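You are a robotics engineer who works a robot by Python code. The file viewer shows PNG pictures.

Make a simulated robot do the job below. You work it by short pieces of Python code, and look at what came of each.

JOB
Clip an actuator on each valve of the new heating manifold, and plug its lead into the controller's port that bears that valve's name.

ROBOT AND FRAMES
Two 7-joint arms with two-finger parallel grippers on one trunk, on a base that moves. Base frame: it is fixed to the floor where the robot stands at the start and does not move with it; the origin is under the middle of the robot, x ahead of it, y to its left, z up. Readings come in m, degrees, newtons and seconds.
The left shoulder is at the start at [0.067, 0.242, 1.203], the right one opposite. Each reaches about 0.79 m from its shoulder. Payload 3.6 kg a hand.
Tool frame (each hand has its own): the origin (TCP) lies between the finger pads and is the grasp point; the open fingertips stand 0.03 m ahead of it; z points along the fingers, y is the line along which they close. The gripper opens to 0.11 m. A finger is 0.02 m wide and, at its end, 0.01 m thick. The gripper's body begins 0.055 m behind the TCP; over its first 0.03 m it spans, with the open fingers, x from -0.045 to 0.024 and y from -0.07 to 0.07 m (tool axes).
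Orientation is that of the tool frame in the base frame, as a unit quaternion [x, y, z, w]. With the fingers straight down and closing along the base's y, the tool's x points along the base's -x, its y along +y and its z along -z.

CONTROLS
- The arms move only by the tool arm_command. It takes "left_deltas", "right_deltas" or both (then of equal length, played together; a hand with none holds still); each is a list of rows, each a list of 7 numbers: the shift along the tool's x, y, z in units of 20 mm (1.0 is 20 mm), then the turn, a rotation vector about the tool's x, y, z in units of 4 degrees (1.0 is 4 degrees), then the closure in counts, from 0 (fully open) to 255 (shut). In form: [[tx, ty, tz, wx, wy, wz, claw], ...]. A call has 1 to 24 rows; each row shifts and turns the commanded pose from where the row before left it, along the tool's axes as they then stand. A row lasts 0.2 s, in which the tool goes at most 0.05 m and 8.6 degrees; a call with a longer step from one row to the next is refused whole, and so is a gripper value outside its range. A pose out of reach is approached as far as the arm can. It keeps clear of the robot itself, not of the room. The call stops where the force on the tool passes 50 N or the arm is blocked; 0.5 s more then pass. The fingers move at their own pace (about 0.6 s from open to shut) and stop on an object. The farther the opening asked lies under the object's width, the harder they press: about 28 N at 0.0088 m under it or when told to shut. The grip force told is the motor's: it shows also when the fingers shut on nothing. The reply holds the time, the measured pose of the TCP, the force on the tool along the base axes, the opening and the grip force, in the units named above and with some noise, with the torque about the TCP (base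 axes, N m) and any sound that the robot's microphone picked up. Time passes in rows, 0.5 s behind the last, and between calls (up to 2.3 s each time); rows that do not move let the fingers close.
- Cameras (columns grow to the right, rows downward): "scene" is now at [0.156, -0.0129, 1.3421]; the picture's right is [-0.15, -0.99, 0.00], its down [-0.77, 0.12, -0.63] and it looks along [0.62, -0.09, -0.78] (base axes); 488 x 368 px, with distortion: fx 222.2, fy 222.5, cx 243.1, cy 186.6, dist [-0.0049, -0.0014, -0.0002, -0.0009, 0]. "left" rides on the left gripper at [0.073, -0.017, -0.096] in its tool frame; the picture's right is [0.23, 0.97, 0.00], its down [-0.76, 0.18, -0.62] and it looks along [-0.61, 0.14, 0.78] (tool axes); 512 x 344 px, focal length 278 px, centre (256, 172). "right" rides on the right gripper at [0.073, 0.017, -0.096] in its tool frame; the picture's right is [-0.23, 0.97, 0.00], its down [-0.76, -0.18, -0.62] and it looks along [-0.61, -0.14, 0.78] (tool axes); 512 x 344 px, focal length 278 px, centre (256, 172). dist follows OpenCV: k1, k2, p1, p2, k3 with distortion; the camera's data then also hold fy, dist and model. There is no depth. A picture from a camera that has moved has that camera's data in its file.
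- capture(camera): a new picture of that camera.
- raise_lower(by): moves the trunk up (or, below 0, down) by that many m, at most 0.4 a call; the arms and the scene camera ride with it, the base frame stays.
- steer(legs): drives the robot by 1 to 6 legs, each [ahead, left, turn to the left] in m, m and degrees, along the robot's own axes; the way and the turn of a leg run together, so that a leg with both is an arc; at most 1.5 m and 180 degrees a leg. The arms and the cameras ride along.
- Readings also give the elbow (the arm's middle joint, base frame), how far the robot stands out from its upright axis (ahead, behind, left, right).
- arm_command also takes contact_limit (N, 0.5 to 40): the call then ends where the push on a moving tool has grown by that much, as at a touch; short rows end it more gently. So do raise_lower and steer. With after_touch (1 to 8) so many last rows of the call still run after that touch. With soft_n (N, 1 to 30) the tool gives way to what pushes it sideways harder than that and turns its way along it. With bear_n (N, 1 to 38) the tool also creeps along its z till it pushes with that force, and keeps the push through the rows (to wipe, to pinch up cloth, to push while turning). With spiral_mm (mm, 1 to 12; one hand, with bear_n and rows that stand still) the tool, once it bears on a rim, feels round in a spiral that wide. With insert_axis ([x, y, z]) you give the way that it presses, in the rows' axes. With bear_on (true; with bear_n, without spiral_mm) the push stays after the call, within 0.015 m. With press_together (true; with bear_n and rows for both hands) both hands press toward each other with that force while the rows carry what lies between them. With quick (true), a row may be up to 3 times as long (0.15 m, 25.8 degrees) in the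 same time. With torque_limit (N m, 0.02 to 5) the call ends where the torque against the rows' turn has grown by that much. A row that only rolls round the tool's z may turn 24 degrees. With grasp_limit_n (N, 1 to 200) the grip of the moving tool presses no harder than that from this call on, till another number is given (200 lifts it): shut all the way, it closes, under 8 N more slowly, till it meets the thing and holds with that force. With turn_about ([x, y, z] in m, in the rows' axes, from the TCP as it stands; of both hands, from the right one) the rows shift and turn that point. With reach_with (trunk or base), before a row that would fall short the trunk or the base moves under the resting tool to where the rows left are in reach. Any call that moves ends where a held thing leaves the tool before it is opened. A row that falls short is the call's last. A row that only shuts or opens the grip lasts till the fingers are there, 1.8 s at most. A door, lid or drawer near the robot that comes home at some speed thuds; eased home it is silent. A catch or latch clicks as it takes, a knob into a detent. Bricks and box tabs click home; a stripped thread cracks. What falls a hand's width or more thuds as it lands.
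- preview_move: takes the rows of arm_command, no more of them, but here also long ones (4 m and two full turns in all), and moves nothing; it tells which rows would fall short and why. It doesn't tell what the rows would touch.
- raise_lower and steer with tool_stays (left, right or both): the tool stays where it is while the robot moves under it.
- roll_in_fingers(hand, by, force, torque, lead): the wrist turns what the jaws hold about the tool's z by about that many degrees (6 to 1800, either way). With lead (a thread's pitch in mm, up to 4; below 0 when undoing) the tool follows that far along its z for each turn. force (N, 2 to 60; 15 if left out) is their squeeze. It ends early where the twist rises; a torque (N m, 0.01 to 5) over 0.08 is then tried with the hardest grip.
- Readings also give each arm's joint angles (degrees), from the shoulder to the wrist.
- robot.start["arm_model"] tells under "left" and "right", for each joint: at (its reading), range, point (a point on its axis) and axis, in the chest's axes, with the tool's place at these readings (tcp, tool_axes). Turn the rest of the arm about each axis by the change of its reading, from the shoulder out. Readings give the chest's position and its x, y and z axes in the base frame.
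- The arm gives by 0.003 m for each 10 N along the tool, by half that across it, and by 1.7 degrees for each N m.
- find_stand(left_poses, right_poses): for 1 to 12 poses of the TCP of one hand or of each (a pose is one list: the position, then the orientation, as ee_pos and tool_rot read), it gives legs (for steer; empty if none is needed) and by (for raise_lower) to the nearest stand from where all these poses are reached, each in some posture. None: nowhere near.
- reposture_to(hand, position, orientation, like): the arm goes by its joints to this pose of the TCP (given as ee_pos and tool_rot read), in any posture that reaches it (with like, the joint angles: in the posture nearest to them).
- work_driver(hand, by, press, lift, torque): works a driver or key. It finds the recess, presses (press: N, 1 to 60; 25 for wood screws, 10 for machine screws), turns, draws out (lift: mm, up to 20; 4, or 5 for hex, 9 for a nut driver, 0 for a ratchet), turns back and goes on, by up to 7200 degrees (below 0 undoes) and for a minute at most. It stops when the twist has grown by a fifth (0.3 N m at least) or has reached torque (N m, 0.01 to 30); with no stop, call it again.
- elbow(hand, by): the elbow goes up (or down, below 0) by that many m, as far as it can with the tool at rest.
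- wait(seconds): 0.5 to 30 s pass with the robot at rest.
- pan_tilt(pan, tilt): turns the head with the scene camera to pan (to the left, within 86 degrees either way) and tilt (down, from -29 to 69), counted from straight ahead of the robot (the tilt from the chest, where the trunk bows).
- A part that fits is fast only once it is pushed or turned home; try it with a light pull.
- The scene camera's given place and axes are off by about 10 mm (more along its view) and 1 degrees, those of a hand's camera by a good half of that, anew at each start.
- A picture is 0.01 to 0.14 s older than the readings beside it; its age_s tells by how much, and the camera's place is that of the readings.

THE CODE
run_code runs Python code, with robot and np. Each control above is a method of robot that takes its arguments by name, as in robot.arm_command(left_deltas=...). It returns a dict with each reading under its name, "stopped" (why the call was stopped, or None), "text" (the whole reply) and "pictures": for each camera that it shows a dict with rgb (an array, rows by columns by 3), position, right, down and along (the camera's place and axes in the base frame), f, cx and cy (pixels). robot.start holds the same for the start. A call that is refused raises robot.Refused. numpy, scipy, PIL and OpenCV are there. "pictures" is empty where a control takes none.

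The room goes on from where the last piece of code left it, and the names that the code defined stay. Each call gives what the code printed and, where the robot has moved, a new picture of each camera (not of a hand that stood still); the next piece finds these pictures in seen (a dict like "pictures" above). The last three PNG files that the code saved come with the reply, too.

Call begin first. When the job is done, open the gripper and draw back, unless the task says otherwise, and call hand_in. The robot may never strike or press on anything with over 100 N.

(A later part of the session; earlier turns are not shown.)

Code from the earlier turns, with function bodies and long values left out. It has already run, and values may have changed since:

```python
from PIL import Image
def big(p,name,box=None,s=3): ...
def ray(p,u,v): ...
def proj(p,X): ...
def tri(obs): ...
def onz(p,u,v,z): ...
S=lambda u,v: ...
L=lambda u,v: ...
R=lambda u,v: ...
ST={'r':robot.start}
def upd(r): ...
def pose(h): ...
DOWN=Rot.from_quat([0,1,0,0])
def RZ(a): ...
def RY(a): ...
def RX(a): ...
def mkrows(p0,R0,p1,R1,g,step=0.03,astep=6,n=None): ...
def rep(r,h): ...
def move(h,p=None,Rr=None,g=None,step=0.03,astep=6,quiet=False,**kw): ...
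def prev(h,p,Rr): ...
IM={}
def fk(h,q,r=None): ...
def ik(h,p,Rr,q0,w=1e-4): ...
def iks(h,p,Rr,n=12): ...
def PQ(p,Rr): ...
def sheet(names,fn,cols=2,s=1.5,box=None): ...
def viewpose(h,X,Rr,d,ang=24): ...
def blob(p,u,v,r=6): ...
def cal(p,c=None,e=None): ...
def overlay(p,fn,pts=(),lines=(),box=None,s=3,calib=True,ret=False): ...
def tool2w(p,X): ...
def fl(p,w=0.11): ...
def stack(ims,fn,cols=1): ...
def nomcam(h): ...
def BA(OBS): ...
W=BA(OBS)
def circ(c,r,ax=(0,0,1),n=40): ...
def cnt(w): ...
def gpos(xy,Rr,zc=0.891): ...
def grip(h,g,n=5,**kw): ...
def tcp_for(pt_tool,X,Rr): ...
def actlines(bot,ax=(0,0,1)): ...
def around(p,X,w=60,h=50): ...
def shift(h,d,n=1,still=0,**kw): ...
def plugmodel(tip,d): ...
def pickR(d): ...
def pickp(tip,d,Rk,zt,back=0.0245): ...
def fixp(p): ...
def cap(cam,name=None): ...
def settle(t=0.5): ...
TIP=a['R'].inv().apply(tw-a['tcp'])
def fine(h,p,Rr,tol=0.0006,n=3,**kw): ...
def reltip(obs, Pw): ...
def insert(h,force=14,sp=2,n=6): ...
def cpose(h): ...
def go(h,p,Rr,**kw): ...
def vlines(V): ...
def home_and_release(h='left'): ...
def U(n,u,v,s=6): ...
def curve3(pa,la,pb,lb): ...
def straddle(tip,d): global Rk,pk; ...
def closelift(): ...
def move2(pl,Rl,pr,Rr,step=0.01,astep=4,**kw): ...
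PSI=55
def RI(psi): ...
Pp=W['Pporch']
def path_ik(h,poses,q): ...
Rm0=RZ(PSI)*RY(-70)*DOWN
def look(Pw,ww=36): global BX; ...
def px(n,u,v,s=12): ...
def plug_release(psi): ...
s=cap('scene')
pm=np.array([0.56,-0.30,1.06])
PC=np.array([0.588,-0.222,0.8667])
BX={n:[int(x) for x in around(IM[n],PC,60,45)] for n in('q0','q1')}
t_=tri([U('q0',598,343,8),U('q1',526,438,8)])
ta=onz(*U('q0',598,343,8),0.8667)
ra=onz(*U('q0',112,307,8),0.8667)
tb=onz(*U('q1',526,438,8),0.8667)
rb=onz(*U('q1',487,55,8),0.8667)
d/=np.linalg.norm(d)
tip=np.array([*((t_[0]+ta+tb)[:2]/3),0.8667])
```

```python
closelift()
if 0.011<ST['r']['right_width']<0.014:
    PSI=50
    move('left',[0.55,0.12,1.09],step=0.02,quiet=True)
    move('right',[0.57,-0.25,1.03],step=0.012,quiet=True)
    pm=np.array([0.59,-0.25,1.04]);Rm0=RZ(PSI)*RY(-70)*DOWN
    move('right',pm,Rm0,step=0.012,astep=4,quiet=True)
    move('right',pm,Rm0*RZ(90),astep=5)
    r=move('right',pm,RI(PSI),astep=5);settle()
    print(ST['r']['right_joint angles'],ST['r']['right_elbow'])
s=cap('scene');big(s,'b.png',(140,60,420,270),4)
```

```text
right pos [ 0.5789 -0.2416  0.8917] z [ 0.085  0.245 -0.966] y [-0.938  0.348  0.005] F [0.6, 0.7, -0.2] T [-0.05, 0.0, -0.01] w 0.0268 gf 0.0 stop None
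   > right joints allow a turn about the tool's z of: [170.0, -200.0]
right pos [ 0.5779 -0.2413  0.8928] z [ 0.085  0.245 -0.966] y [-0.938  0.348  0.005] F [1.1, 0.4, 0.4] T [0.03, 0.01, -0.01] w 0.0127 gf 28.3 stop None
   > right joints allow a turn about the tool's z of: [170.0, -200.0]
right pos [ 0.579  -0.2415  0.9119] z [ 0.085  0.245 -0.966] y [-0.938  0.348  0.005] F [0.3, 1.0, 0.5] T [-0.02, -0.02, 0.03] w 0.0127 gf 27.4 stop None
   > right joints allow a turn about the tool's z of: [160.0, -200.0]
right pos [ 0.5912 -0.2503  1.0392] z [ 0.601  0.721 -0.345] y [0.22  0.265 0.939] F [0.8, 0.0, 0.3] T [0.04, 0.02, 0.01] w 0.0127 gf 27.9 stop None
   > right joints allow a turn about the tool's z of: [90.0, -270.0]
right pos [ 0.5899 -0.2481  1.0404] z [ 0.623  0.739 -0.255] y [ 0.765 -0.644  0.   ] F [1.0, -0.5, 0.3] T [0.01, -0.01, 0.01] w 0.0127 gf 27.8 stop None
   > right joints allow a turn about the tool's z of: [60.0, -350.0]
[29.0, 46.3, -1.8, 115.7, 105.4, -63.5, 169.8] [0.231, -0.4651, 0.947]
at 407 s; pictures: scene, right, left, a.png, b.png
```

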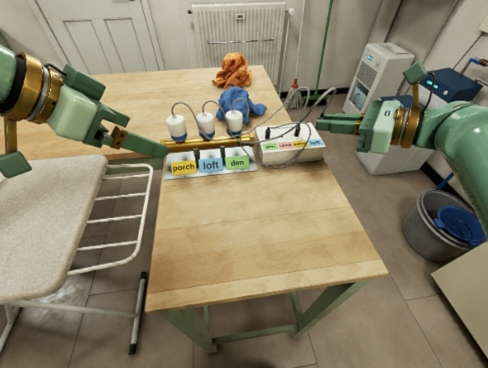

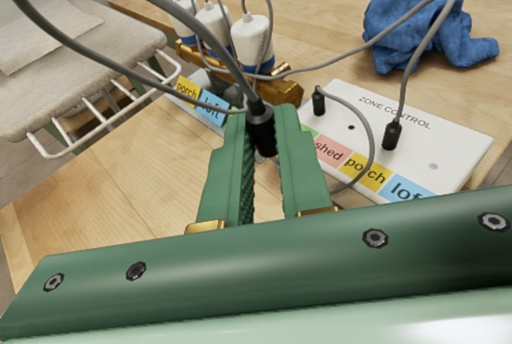

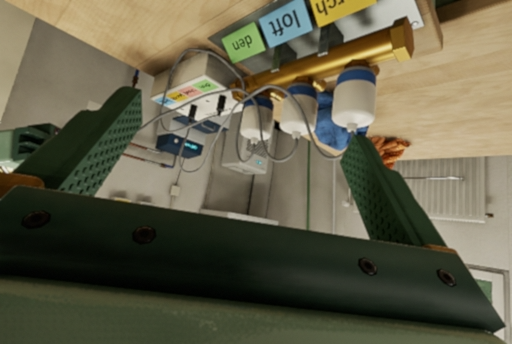

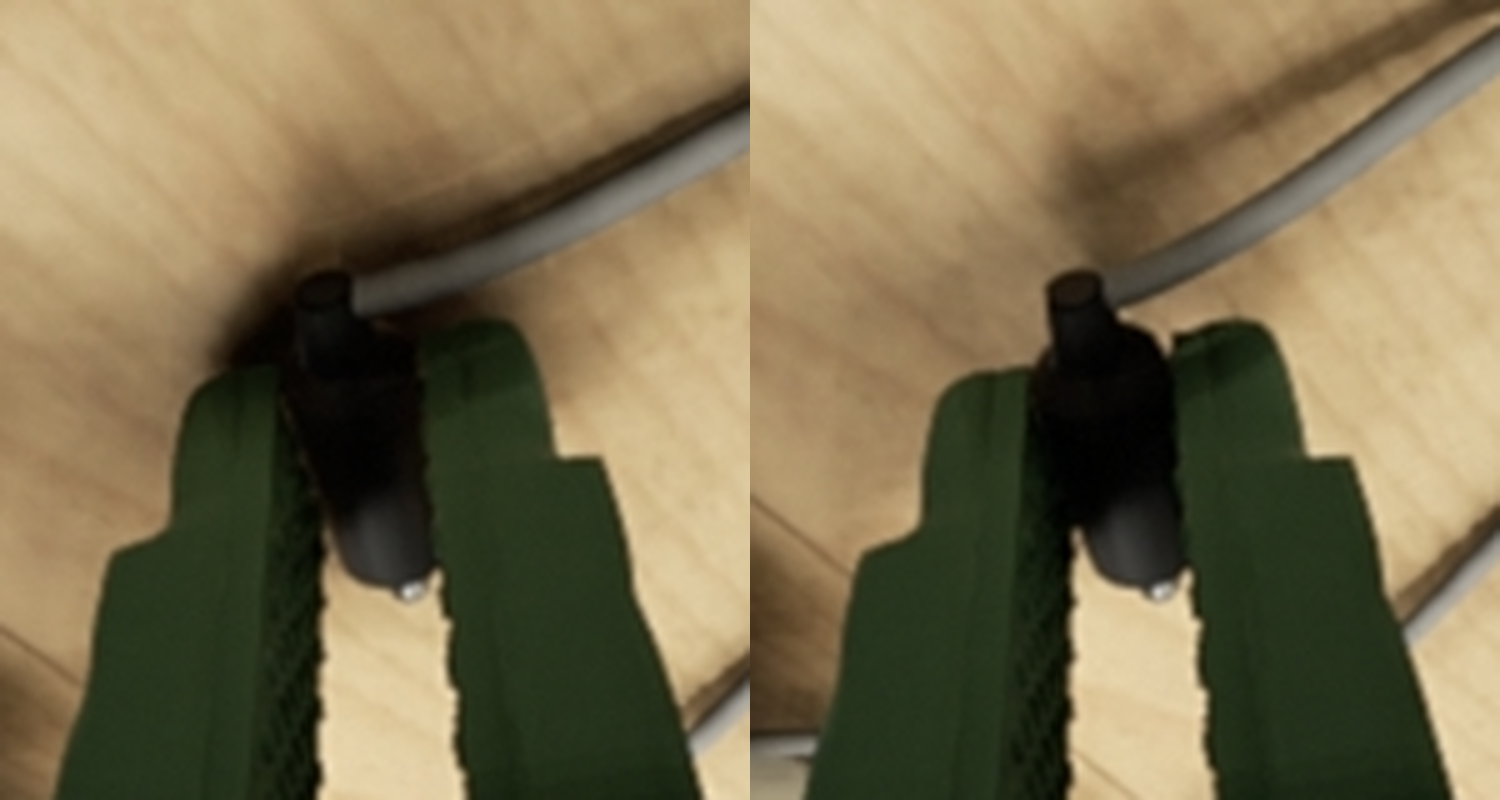

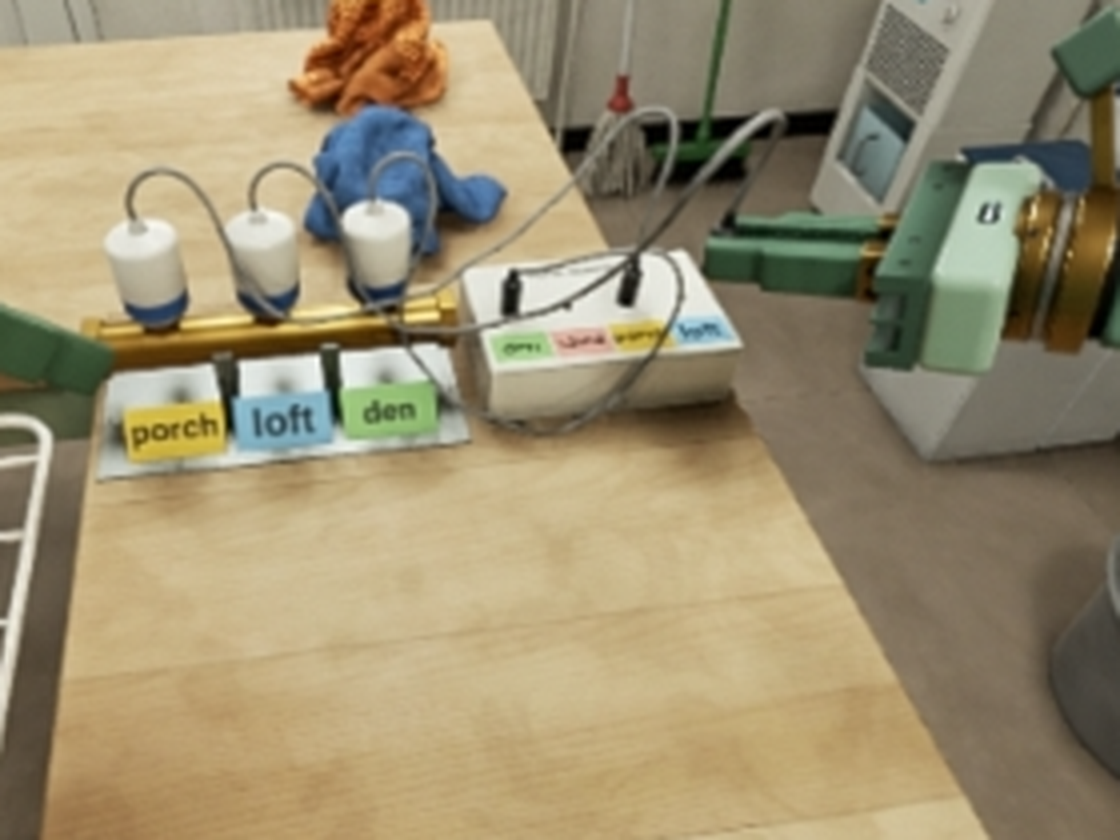

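```python
r=upd(robot.elbow(hand='right',by=0.11));print(r['right_elbow'],r['right_joint angles']);settle()
Pl=W['Ploft'];Rq=RI(PSI)
move('right',tcp_for(TIP,Pl+[-0.04,-0.02,0.10],Rq),Rq,step=0.012,quiet=True)
move('right',tcp_for(TIP,Pl+[0,0,0.04],Rq),Rq,step=0.008,contact_limit=4,quiet=True)
go('right',tcp_for(TIP,Pl+[0,0,0.011],Rq),Rq,step=0.006)
print(ST['r']['right_joint angles'],ST['r']['right_elbow'])
Rl=RZ(-48)*RY(-42)*DOWN;pl=viewpose('left',Pl,Rl,0.37,27);print(pl)
prev('left',pl+[0,0,0.01],Rl)
s=cap('scene');big(s,'b.png',(140,60,420,270),4)
```

```text
[0.2206, -0.5288, 1.0553] [42.3, 70.4, -31.1, 115.9, 115.7, -32.3, 155.6]
right pos [ 0.715  -0.2991  0.9517] z [ 0.621  0.738 -0.266] y [ 0.766 -0.642  0.006] F [0.0, -0.5, 0.1] T [0.02, 0.01, -0.02] w 0.0127 gf 27.7 stop None
[52.0, 45.0, -30.3, 71.7, 130.1, -56.2, 129.0] [0.3068, -0.4517, 0.9827]
[ 0.5797 -0.1121  1.0193]
every row is in reach
at 418 s; pictures: scene, right, b.png
```

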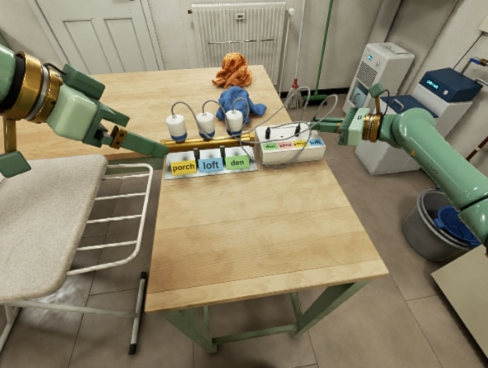

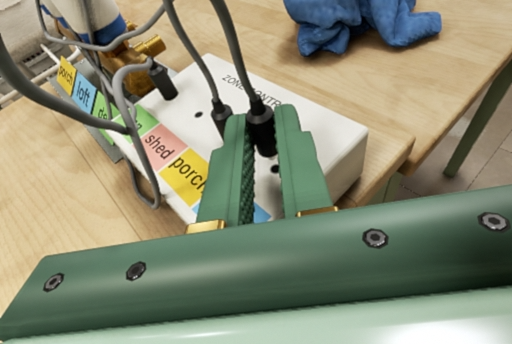

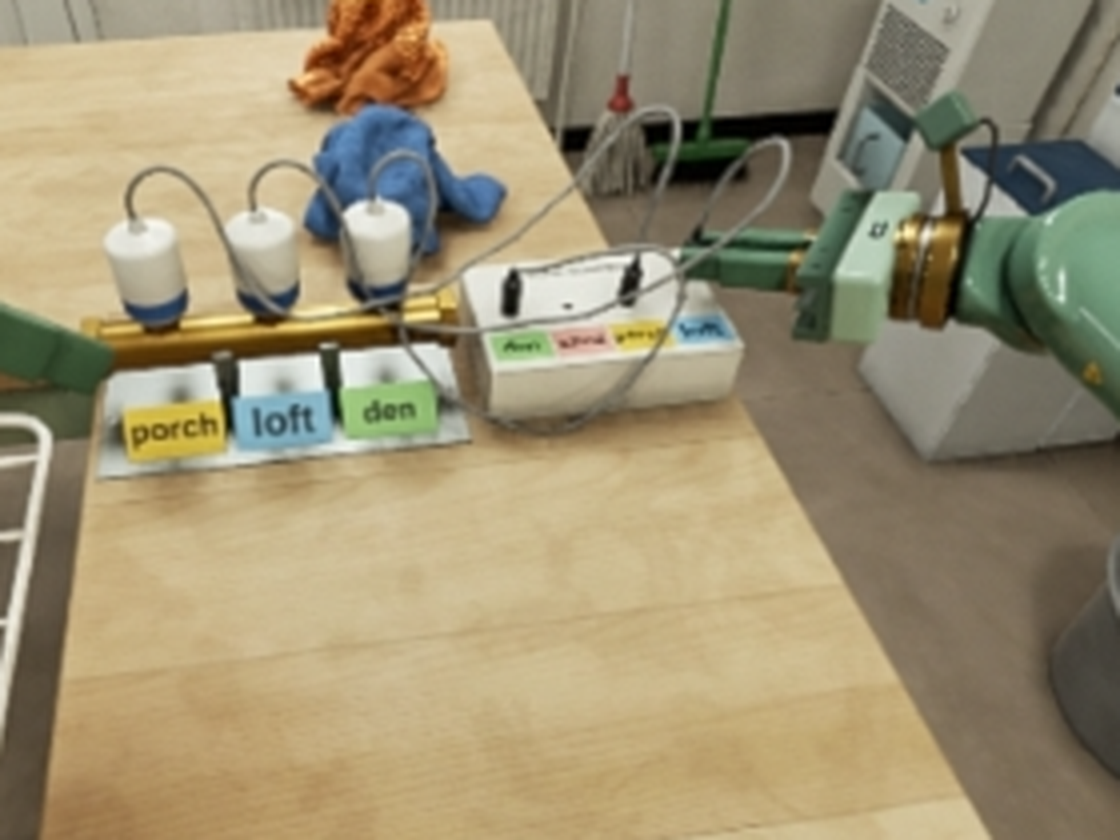

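```python
move('left',pl+[-0.005,0.005,0.005],Rl,step=0.02);settle()
look(Pl,30)
```

```text
left pos [ 0.5733 -0.1092  1.0251] z [ 0.446 -0.498 -0.743] y [0.745 0.667 0.   ] F [-0.1, -0.3, 0.1] T [0.03, 0.02, -0.03] w 0.1098 gf 0.1 stop None
   > left joints allow a turn about the tool's z of: [240.0, -120.0]
{'i1': [241, 133, 301, 193], 'i2': [209, 88, 269, 148]}
at 421 s; pictures: scene, left, a.png
```

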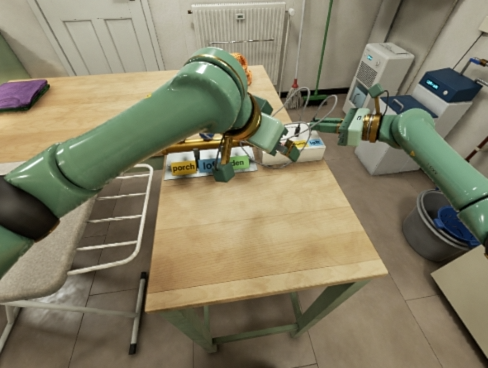

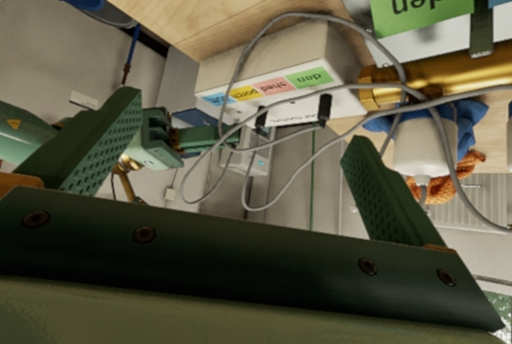

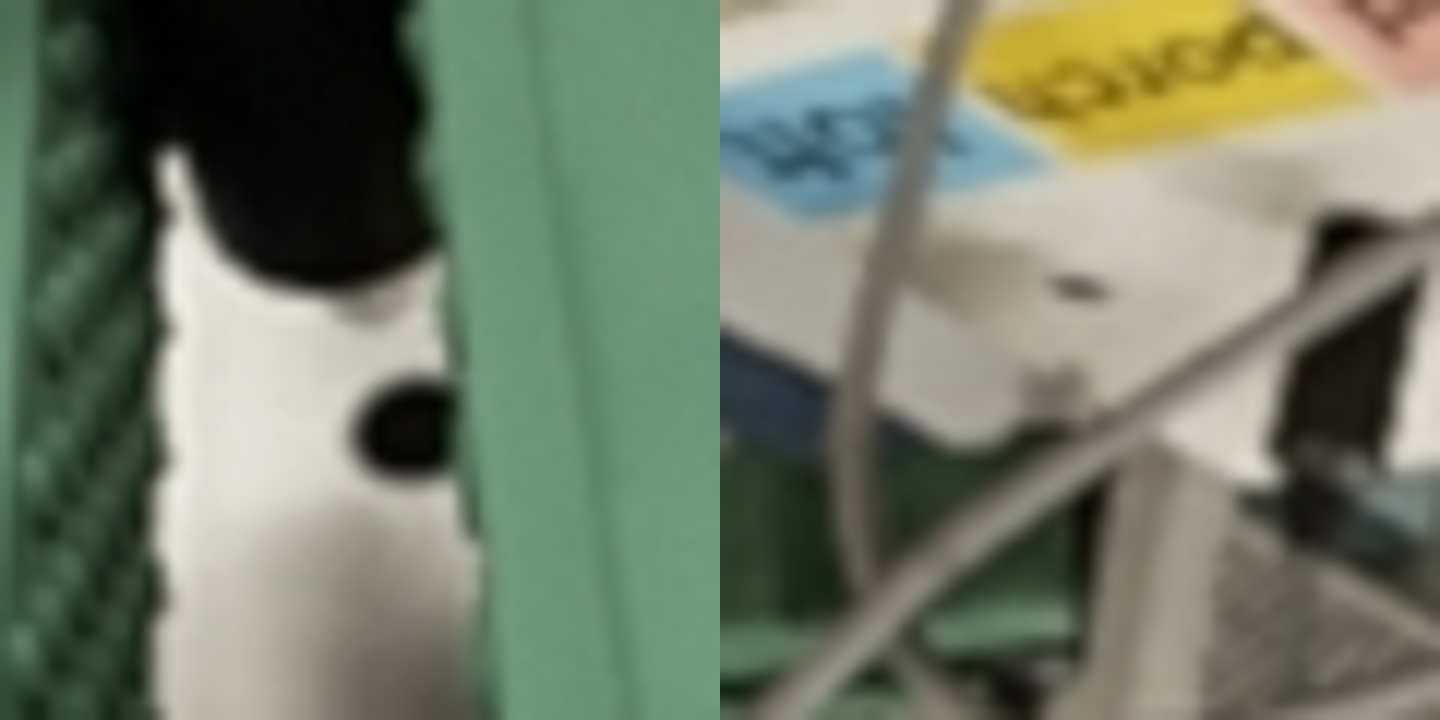

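```python
off,e=reltip([(IM['i1'],px('i1',416,428),px('i1',370,316)),(IM['i2'],px('i2',360,289),px('i2',340,366))],Pl);print(off,e)
r=shift('right',[-off[0],-off[1],0.004-off[2]],3,still=3)
look(Pl,30);Image.open('a.png').save('b.png')
r=shift('right',[0,0,-0.008],10,contact_limit=4)
look(Pl,30)
```

```text
[-0.0008  0.0001  0.0097] [[-0.1, 0.4], [0.1, 0.1]]
right pos [ 0.7157 -0.3005  0.9462] z [ 0.617  0.742 -0.263] y [ 0.769 -0.639  0.002] F [0.2, 0.2, -1.0] T [0.01, 0.03, -0.01] w 0.0127 gf 28.0 stop None
   > right joints allow a turn about the tool's z of: [60.0, -310.0]
{'i1': [240, 128, 300, 188], 'i2': [209, 88, 269, 148]}
right pos [ 0.7158 -0.3012  0.9418] z [ 0.619  0.74  -0.264] y [ 0.768 -0.641  0.003] F [-2.1, 0.3, 0.1] T [-0.01, 0.05, 0.06] w 0.0127 gf 28.0 stop stopped in row 7 (right hand): the force on the tool changed by as much as was asked; the commanded pose now lies on the row's line, as far along as the tool got
   > right joints allow a turn about the tool's z of: [60.0, -310.0]
   > stopped in row 7 (right hand): the force on the tool changed by as much as was asked; the commanded pose now lies on the row's line, as far along as the tool got
{'i1': [237, 122, 297, 182], 'i2': [209, 88, 269, 148]}
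at 424 s; pictures: scene, right, b.png, a.png
```

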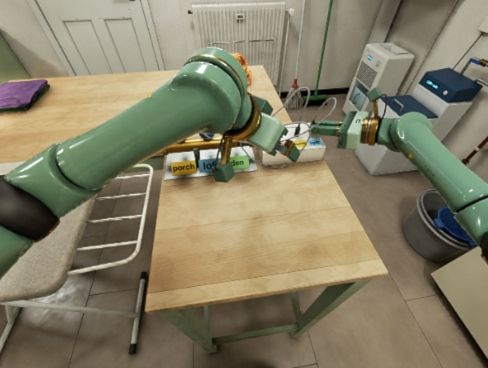

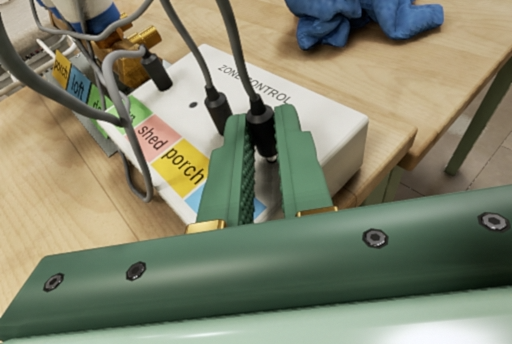

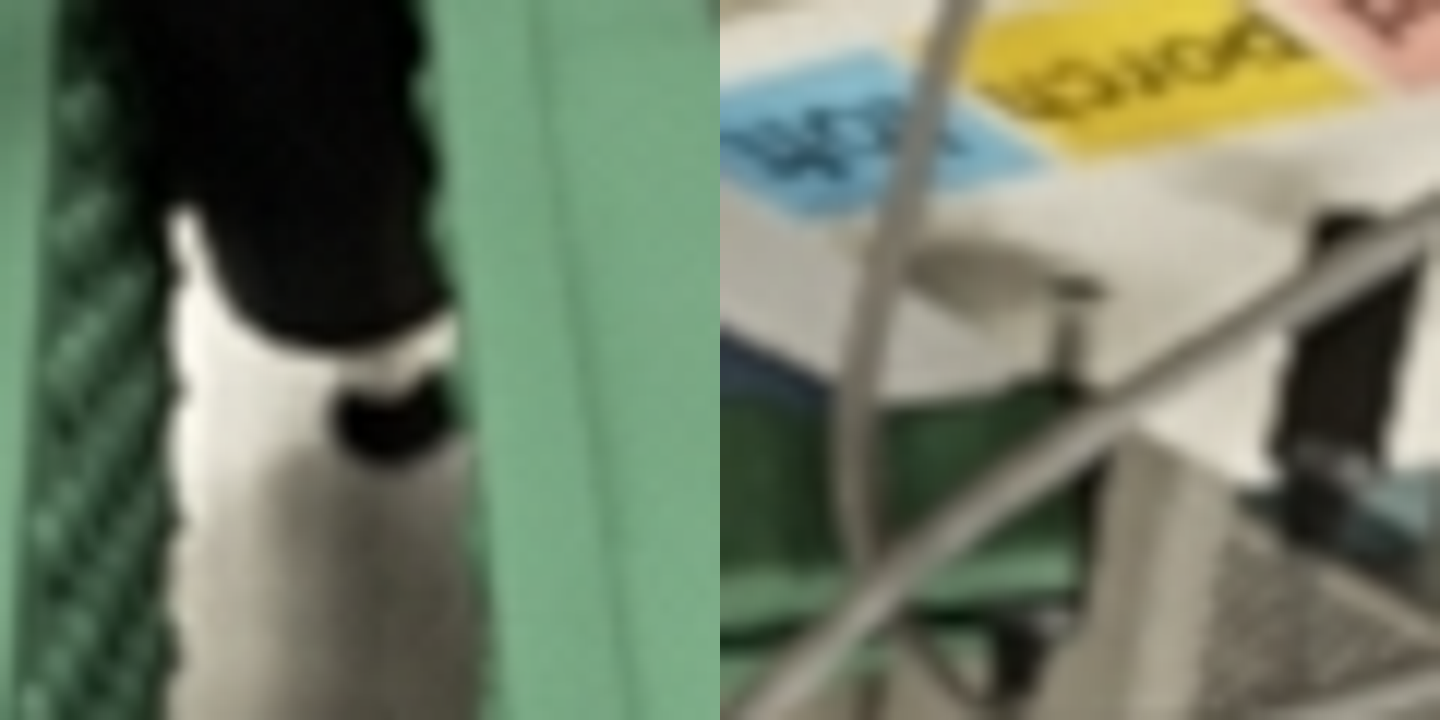

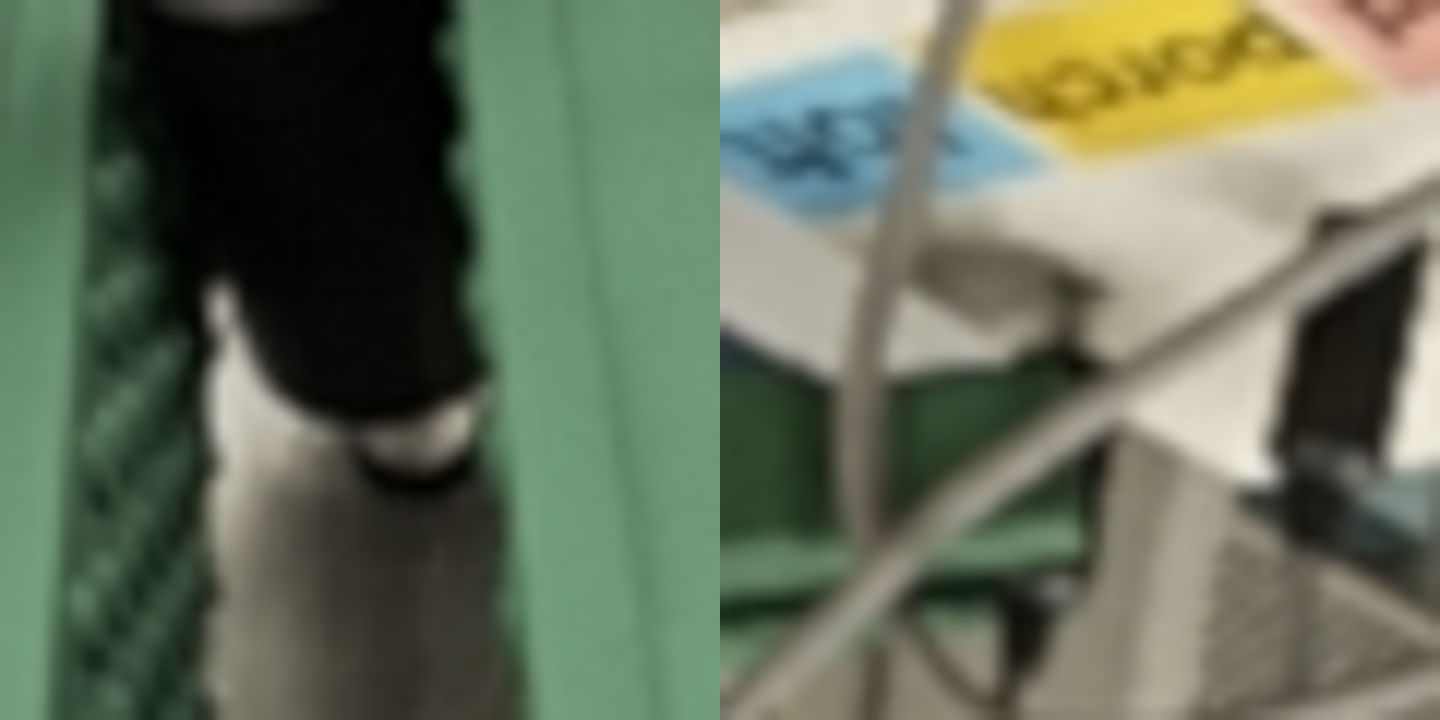

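```python
r=insert('right')
if 'snap' in r['text']:
    plug_release(PSI)
look(Pl+[0,0,0.005],45)
```

```text
right pos [ 0.7141 -0.3024  0.9314] z [ 0.638  0.745 -0.193] y [ 0.761 -0.649  0.009] F [-2.7, 1.4, 0.5] T [0.07, 0.08, 0.12] w 0.0127 gf 28.6 stop stopped in row 6 (right hand): it sank and bears again, or is held from two sides; the commanded pose is now the measured one
   > right joints allow a turn about the tool's z of: [70.0, -310.0]
   > the right tool went since the first touch: [-0.0013, -0.0011, -0.0081]
   > heard: snap
   > stopped in row 6 (right hand): it sank and bears again, or is held from two sides; the commanded pose is now the measured one
moved [-0.0017 -0.0012 -0.0104]
right pos [ 0.7143 -0.3023  0.9316] z [ 0.63   0.749 -0.203] y [ 0.766 -0.643  0.005] F [-1.9, 1.5, -1.7] T [-0.01, 0.04, 0.04] w 0.0127 gf 28.4 stop stopped in row 7 (right hand): the force on the tool changed by as much as was asked; the commanded pose now lies on the row's line, as far along as the tool got
   > right joints allow a turn about the tool's z of: [70.0, -310.0]
   > stopped in row 7 (right hand): the force on the tool changed by as much as was asked; the commanded pose now lies on the row's line, as far along as the tool got
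rose 0.00019999999999997797
right pos [ 0.7166 -0.3023  0.9303] z [ 0.643  0.74  -0.197] y [ 0.756 -0.654  0.012] F [0.8, 0.1, -0.2] T [0.03, -0.01, 0.0] w 0.0257 gf 0.1 stop None
   > right joints allow a turn about the tool's z of: [70.0, -310.0]
right pos [ 0.6859 -0.3381  0.9383] z [ 0.643  0.74  -0.197] y [ 0.756 -0.654  0.012] F [0.0, 0.5, 0.8] T [0.0, -0.02, 0.0] w 0.0257 gf 0.0 stop None
   > right joints allow a turn about the tool's z of: [70.0, -310.0]
{'i1': [212, 52, 302, 142], 'i2': [193, 76, 283, 166]}
at 433 s; pictures: scene, right, a.png
```

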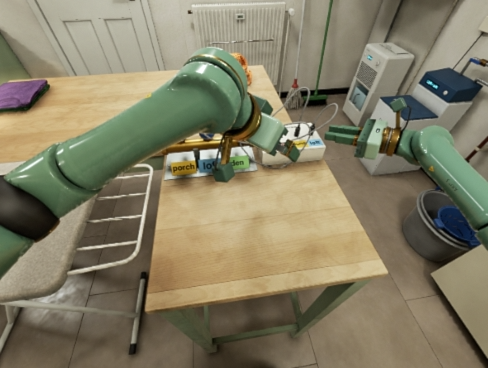

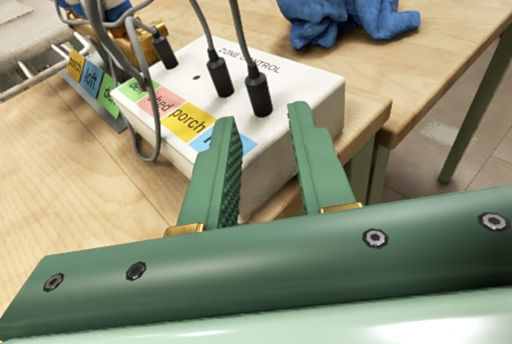

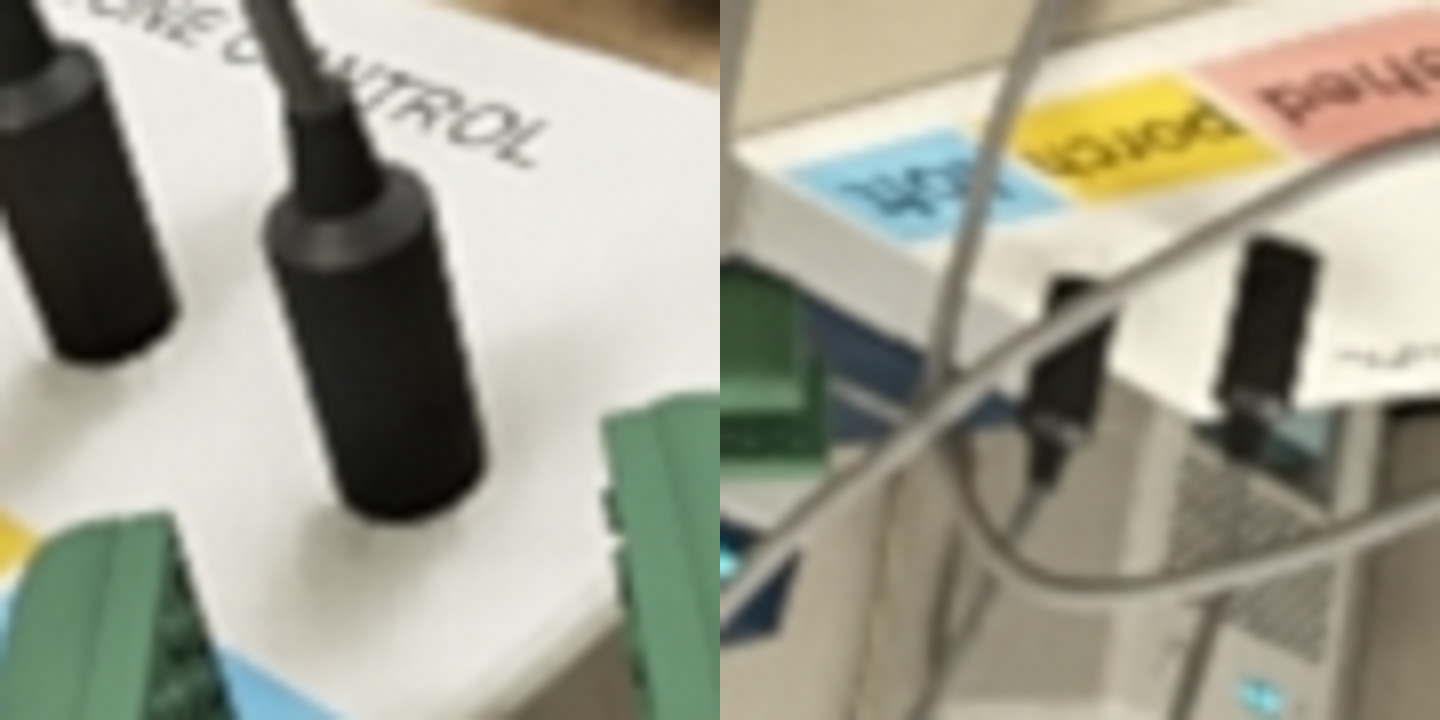

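```python
shift('right',RZ(PSI).apply([-0.05,0,0])+[0,0,0.04],6)
move('right',[0.58,-0.39,1.08],step=0.02,g=0,quiet=True)
Rl=RZ(-20)*RY(-40)*DOWN
move('left',viewpose('left',[0.73,-0.04,0.95],Rl,0.36,24),Rl,step=0.02,g=0);settle()
b=cap('left','f1')
move('left',[0.50,0.20,1.12],RZ(-30)*RY(-25)*DOWN,step=0.02)
r=settle(3)
s=cap('scene');big(s,'b.png',(150,75,350,195),6)
im=Image.fromarray(b['rgb']).crop((0,0,512,240)).rotate(180).resize((1536,720),Image.LANCZOS);im.save('a.png')
print(r['text'])
```

```text
right pos [ 0.6544 -0.3755  0.9786] z [ 0.646  0.737 -0.199] y [ 0.754 -0.657  0.012] F [-0.3, -0.5, -0.1] T [0.0, 0.0, 0.02] w 0.0257 gf 0.0 stop None
   > right joints allow a turn about the tool's z of: [60.0, -330.0]
left pos [0.5377 0.0319 1.083 ] z [ 0.606 -0.221 -0.764] y [ 0.34   0.94  -0.001] F [-0.7, 0.4, 0.2] T [0.01, 0.01, 0.0] w 0.1098 gf 0.1 stop None
   > left joints allow a turn about the tool's z of: [290.0, -60.0]
left pos [0.4994 0.2001 1.1208] z [ 0.366 -0.211 -0.906] y [ 0.499  0.867 -0.   ] F [-0.9, -0.1, 0.6] T [0.01, 0.01, 0.01] w 0.1098 gf 0.0 stop None
   > left joints allow a turn about the tool's z of: [280.0, -100.0]
clock: 444.4
left_ee_pos: [0.4988, 0.1993, 1.1197]
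left_tool_rot: [0.252, 0.943, -0.055, 0.208]
left_wrist_force: [-0.3, 0.1, -0.4]
left_mean force: [-0.08, 0.04, -0.06]
left_torque: [0.01, 0.03, 0.01]
left_width: 0.1098
left_finger_force: 0.0
left_joint angles: [98.2, 53.3, -56.1, 125.1, 132.7, -121.8, 82.3]
left_elbow: [0.3414, 0.478, 1.1564]
right_ee_pos: [0.5791, -0.3912, 1.0822]
right_tool_rot: [0.702, 0.326, 0.577, -0.26]
right_wrist_force: [0.2, -0.4, -0.3]
right_mean force: [-0.15, 0.01, 0.02]
right_torque: [-0.01, -0.01, -0.03]
right_width: 0.11
right_finger_force: 0.0
right_joint angles: [17.5, 70.2, 6.6, 99.0, 147.1, -58.8, 137.6]
right_elbow: [0.1764, -0.5358, 1.046]
trunk travel left (down, up): [-0.26, 0.503]
robot x, y, heading: [0.0507, -0.0025, -0.0]
stands out: [0.6, 0.302, 0.55, 0.61]
chest position: [0.1162, -0.0005, 1.1519]
chest axes: [[0.9832, 0.0017, -0.1827], [-0.0017, 1.0, 0.0001], [0.1827, 0.0002, 0.9832]]
head pan, tilt: [-7.9, 48.1]
at 444 s; pictures: scene, right, left, b.png, a.png
```

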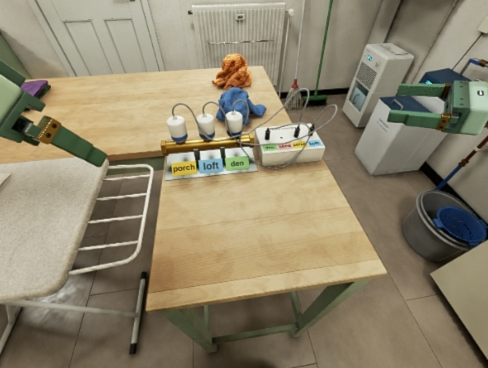

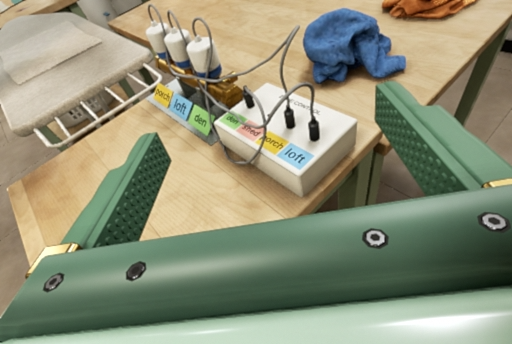

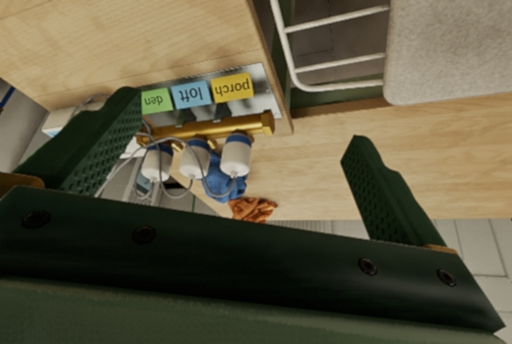

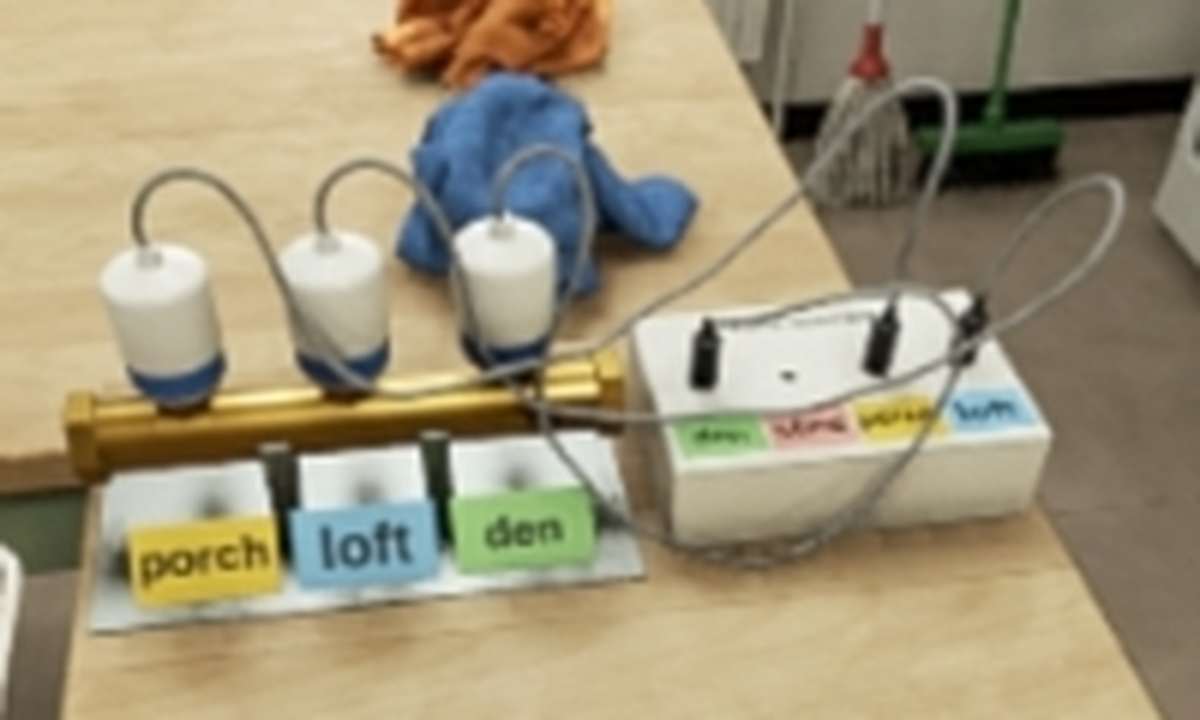

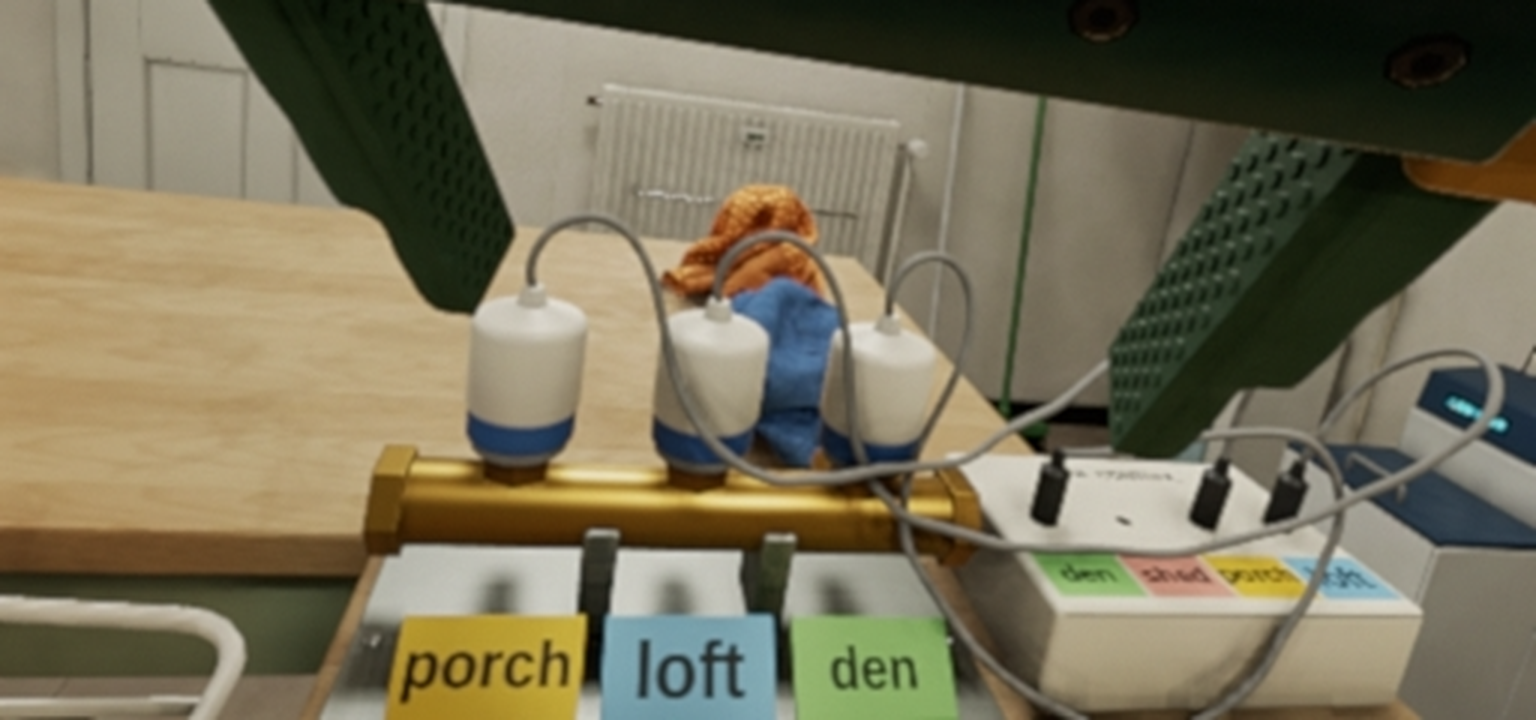

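Request:
hand_in()

```text
Handed in.
```

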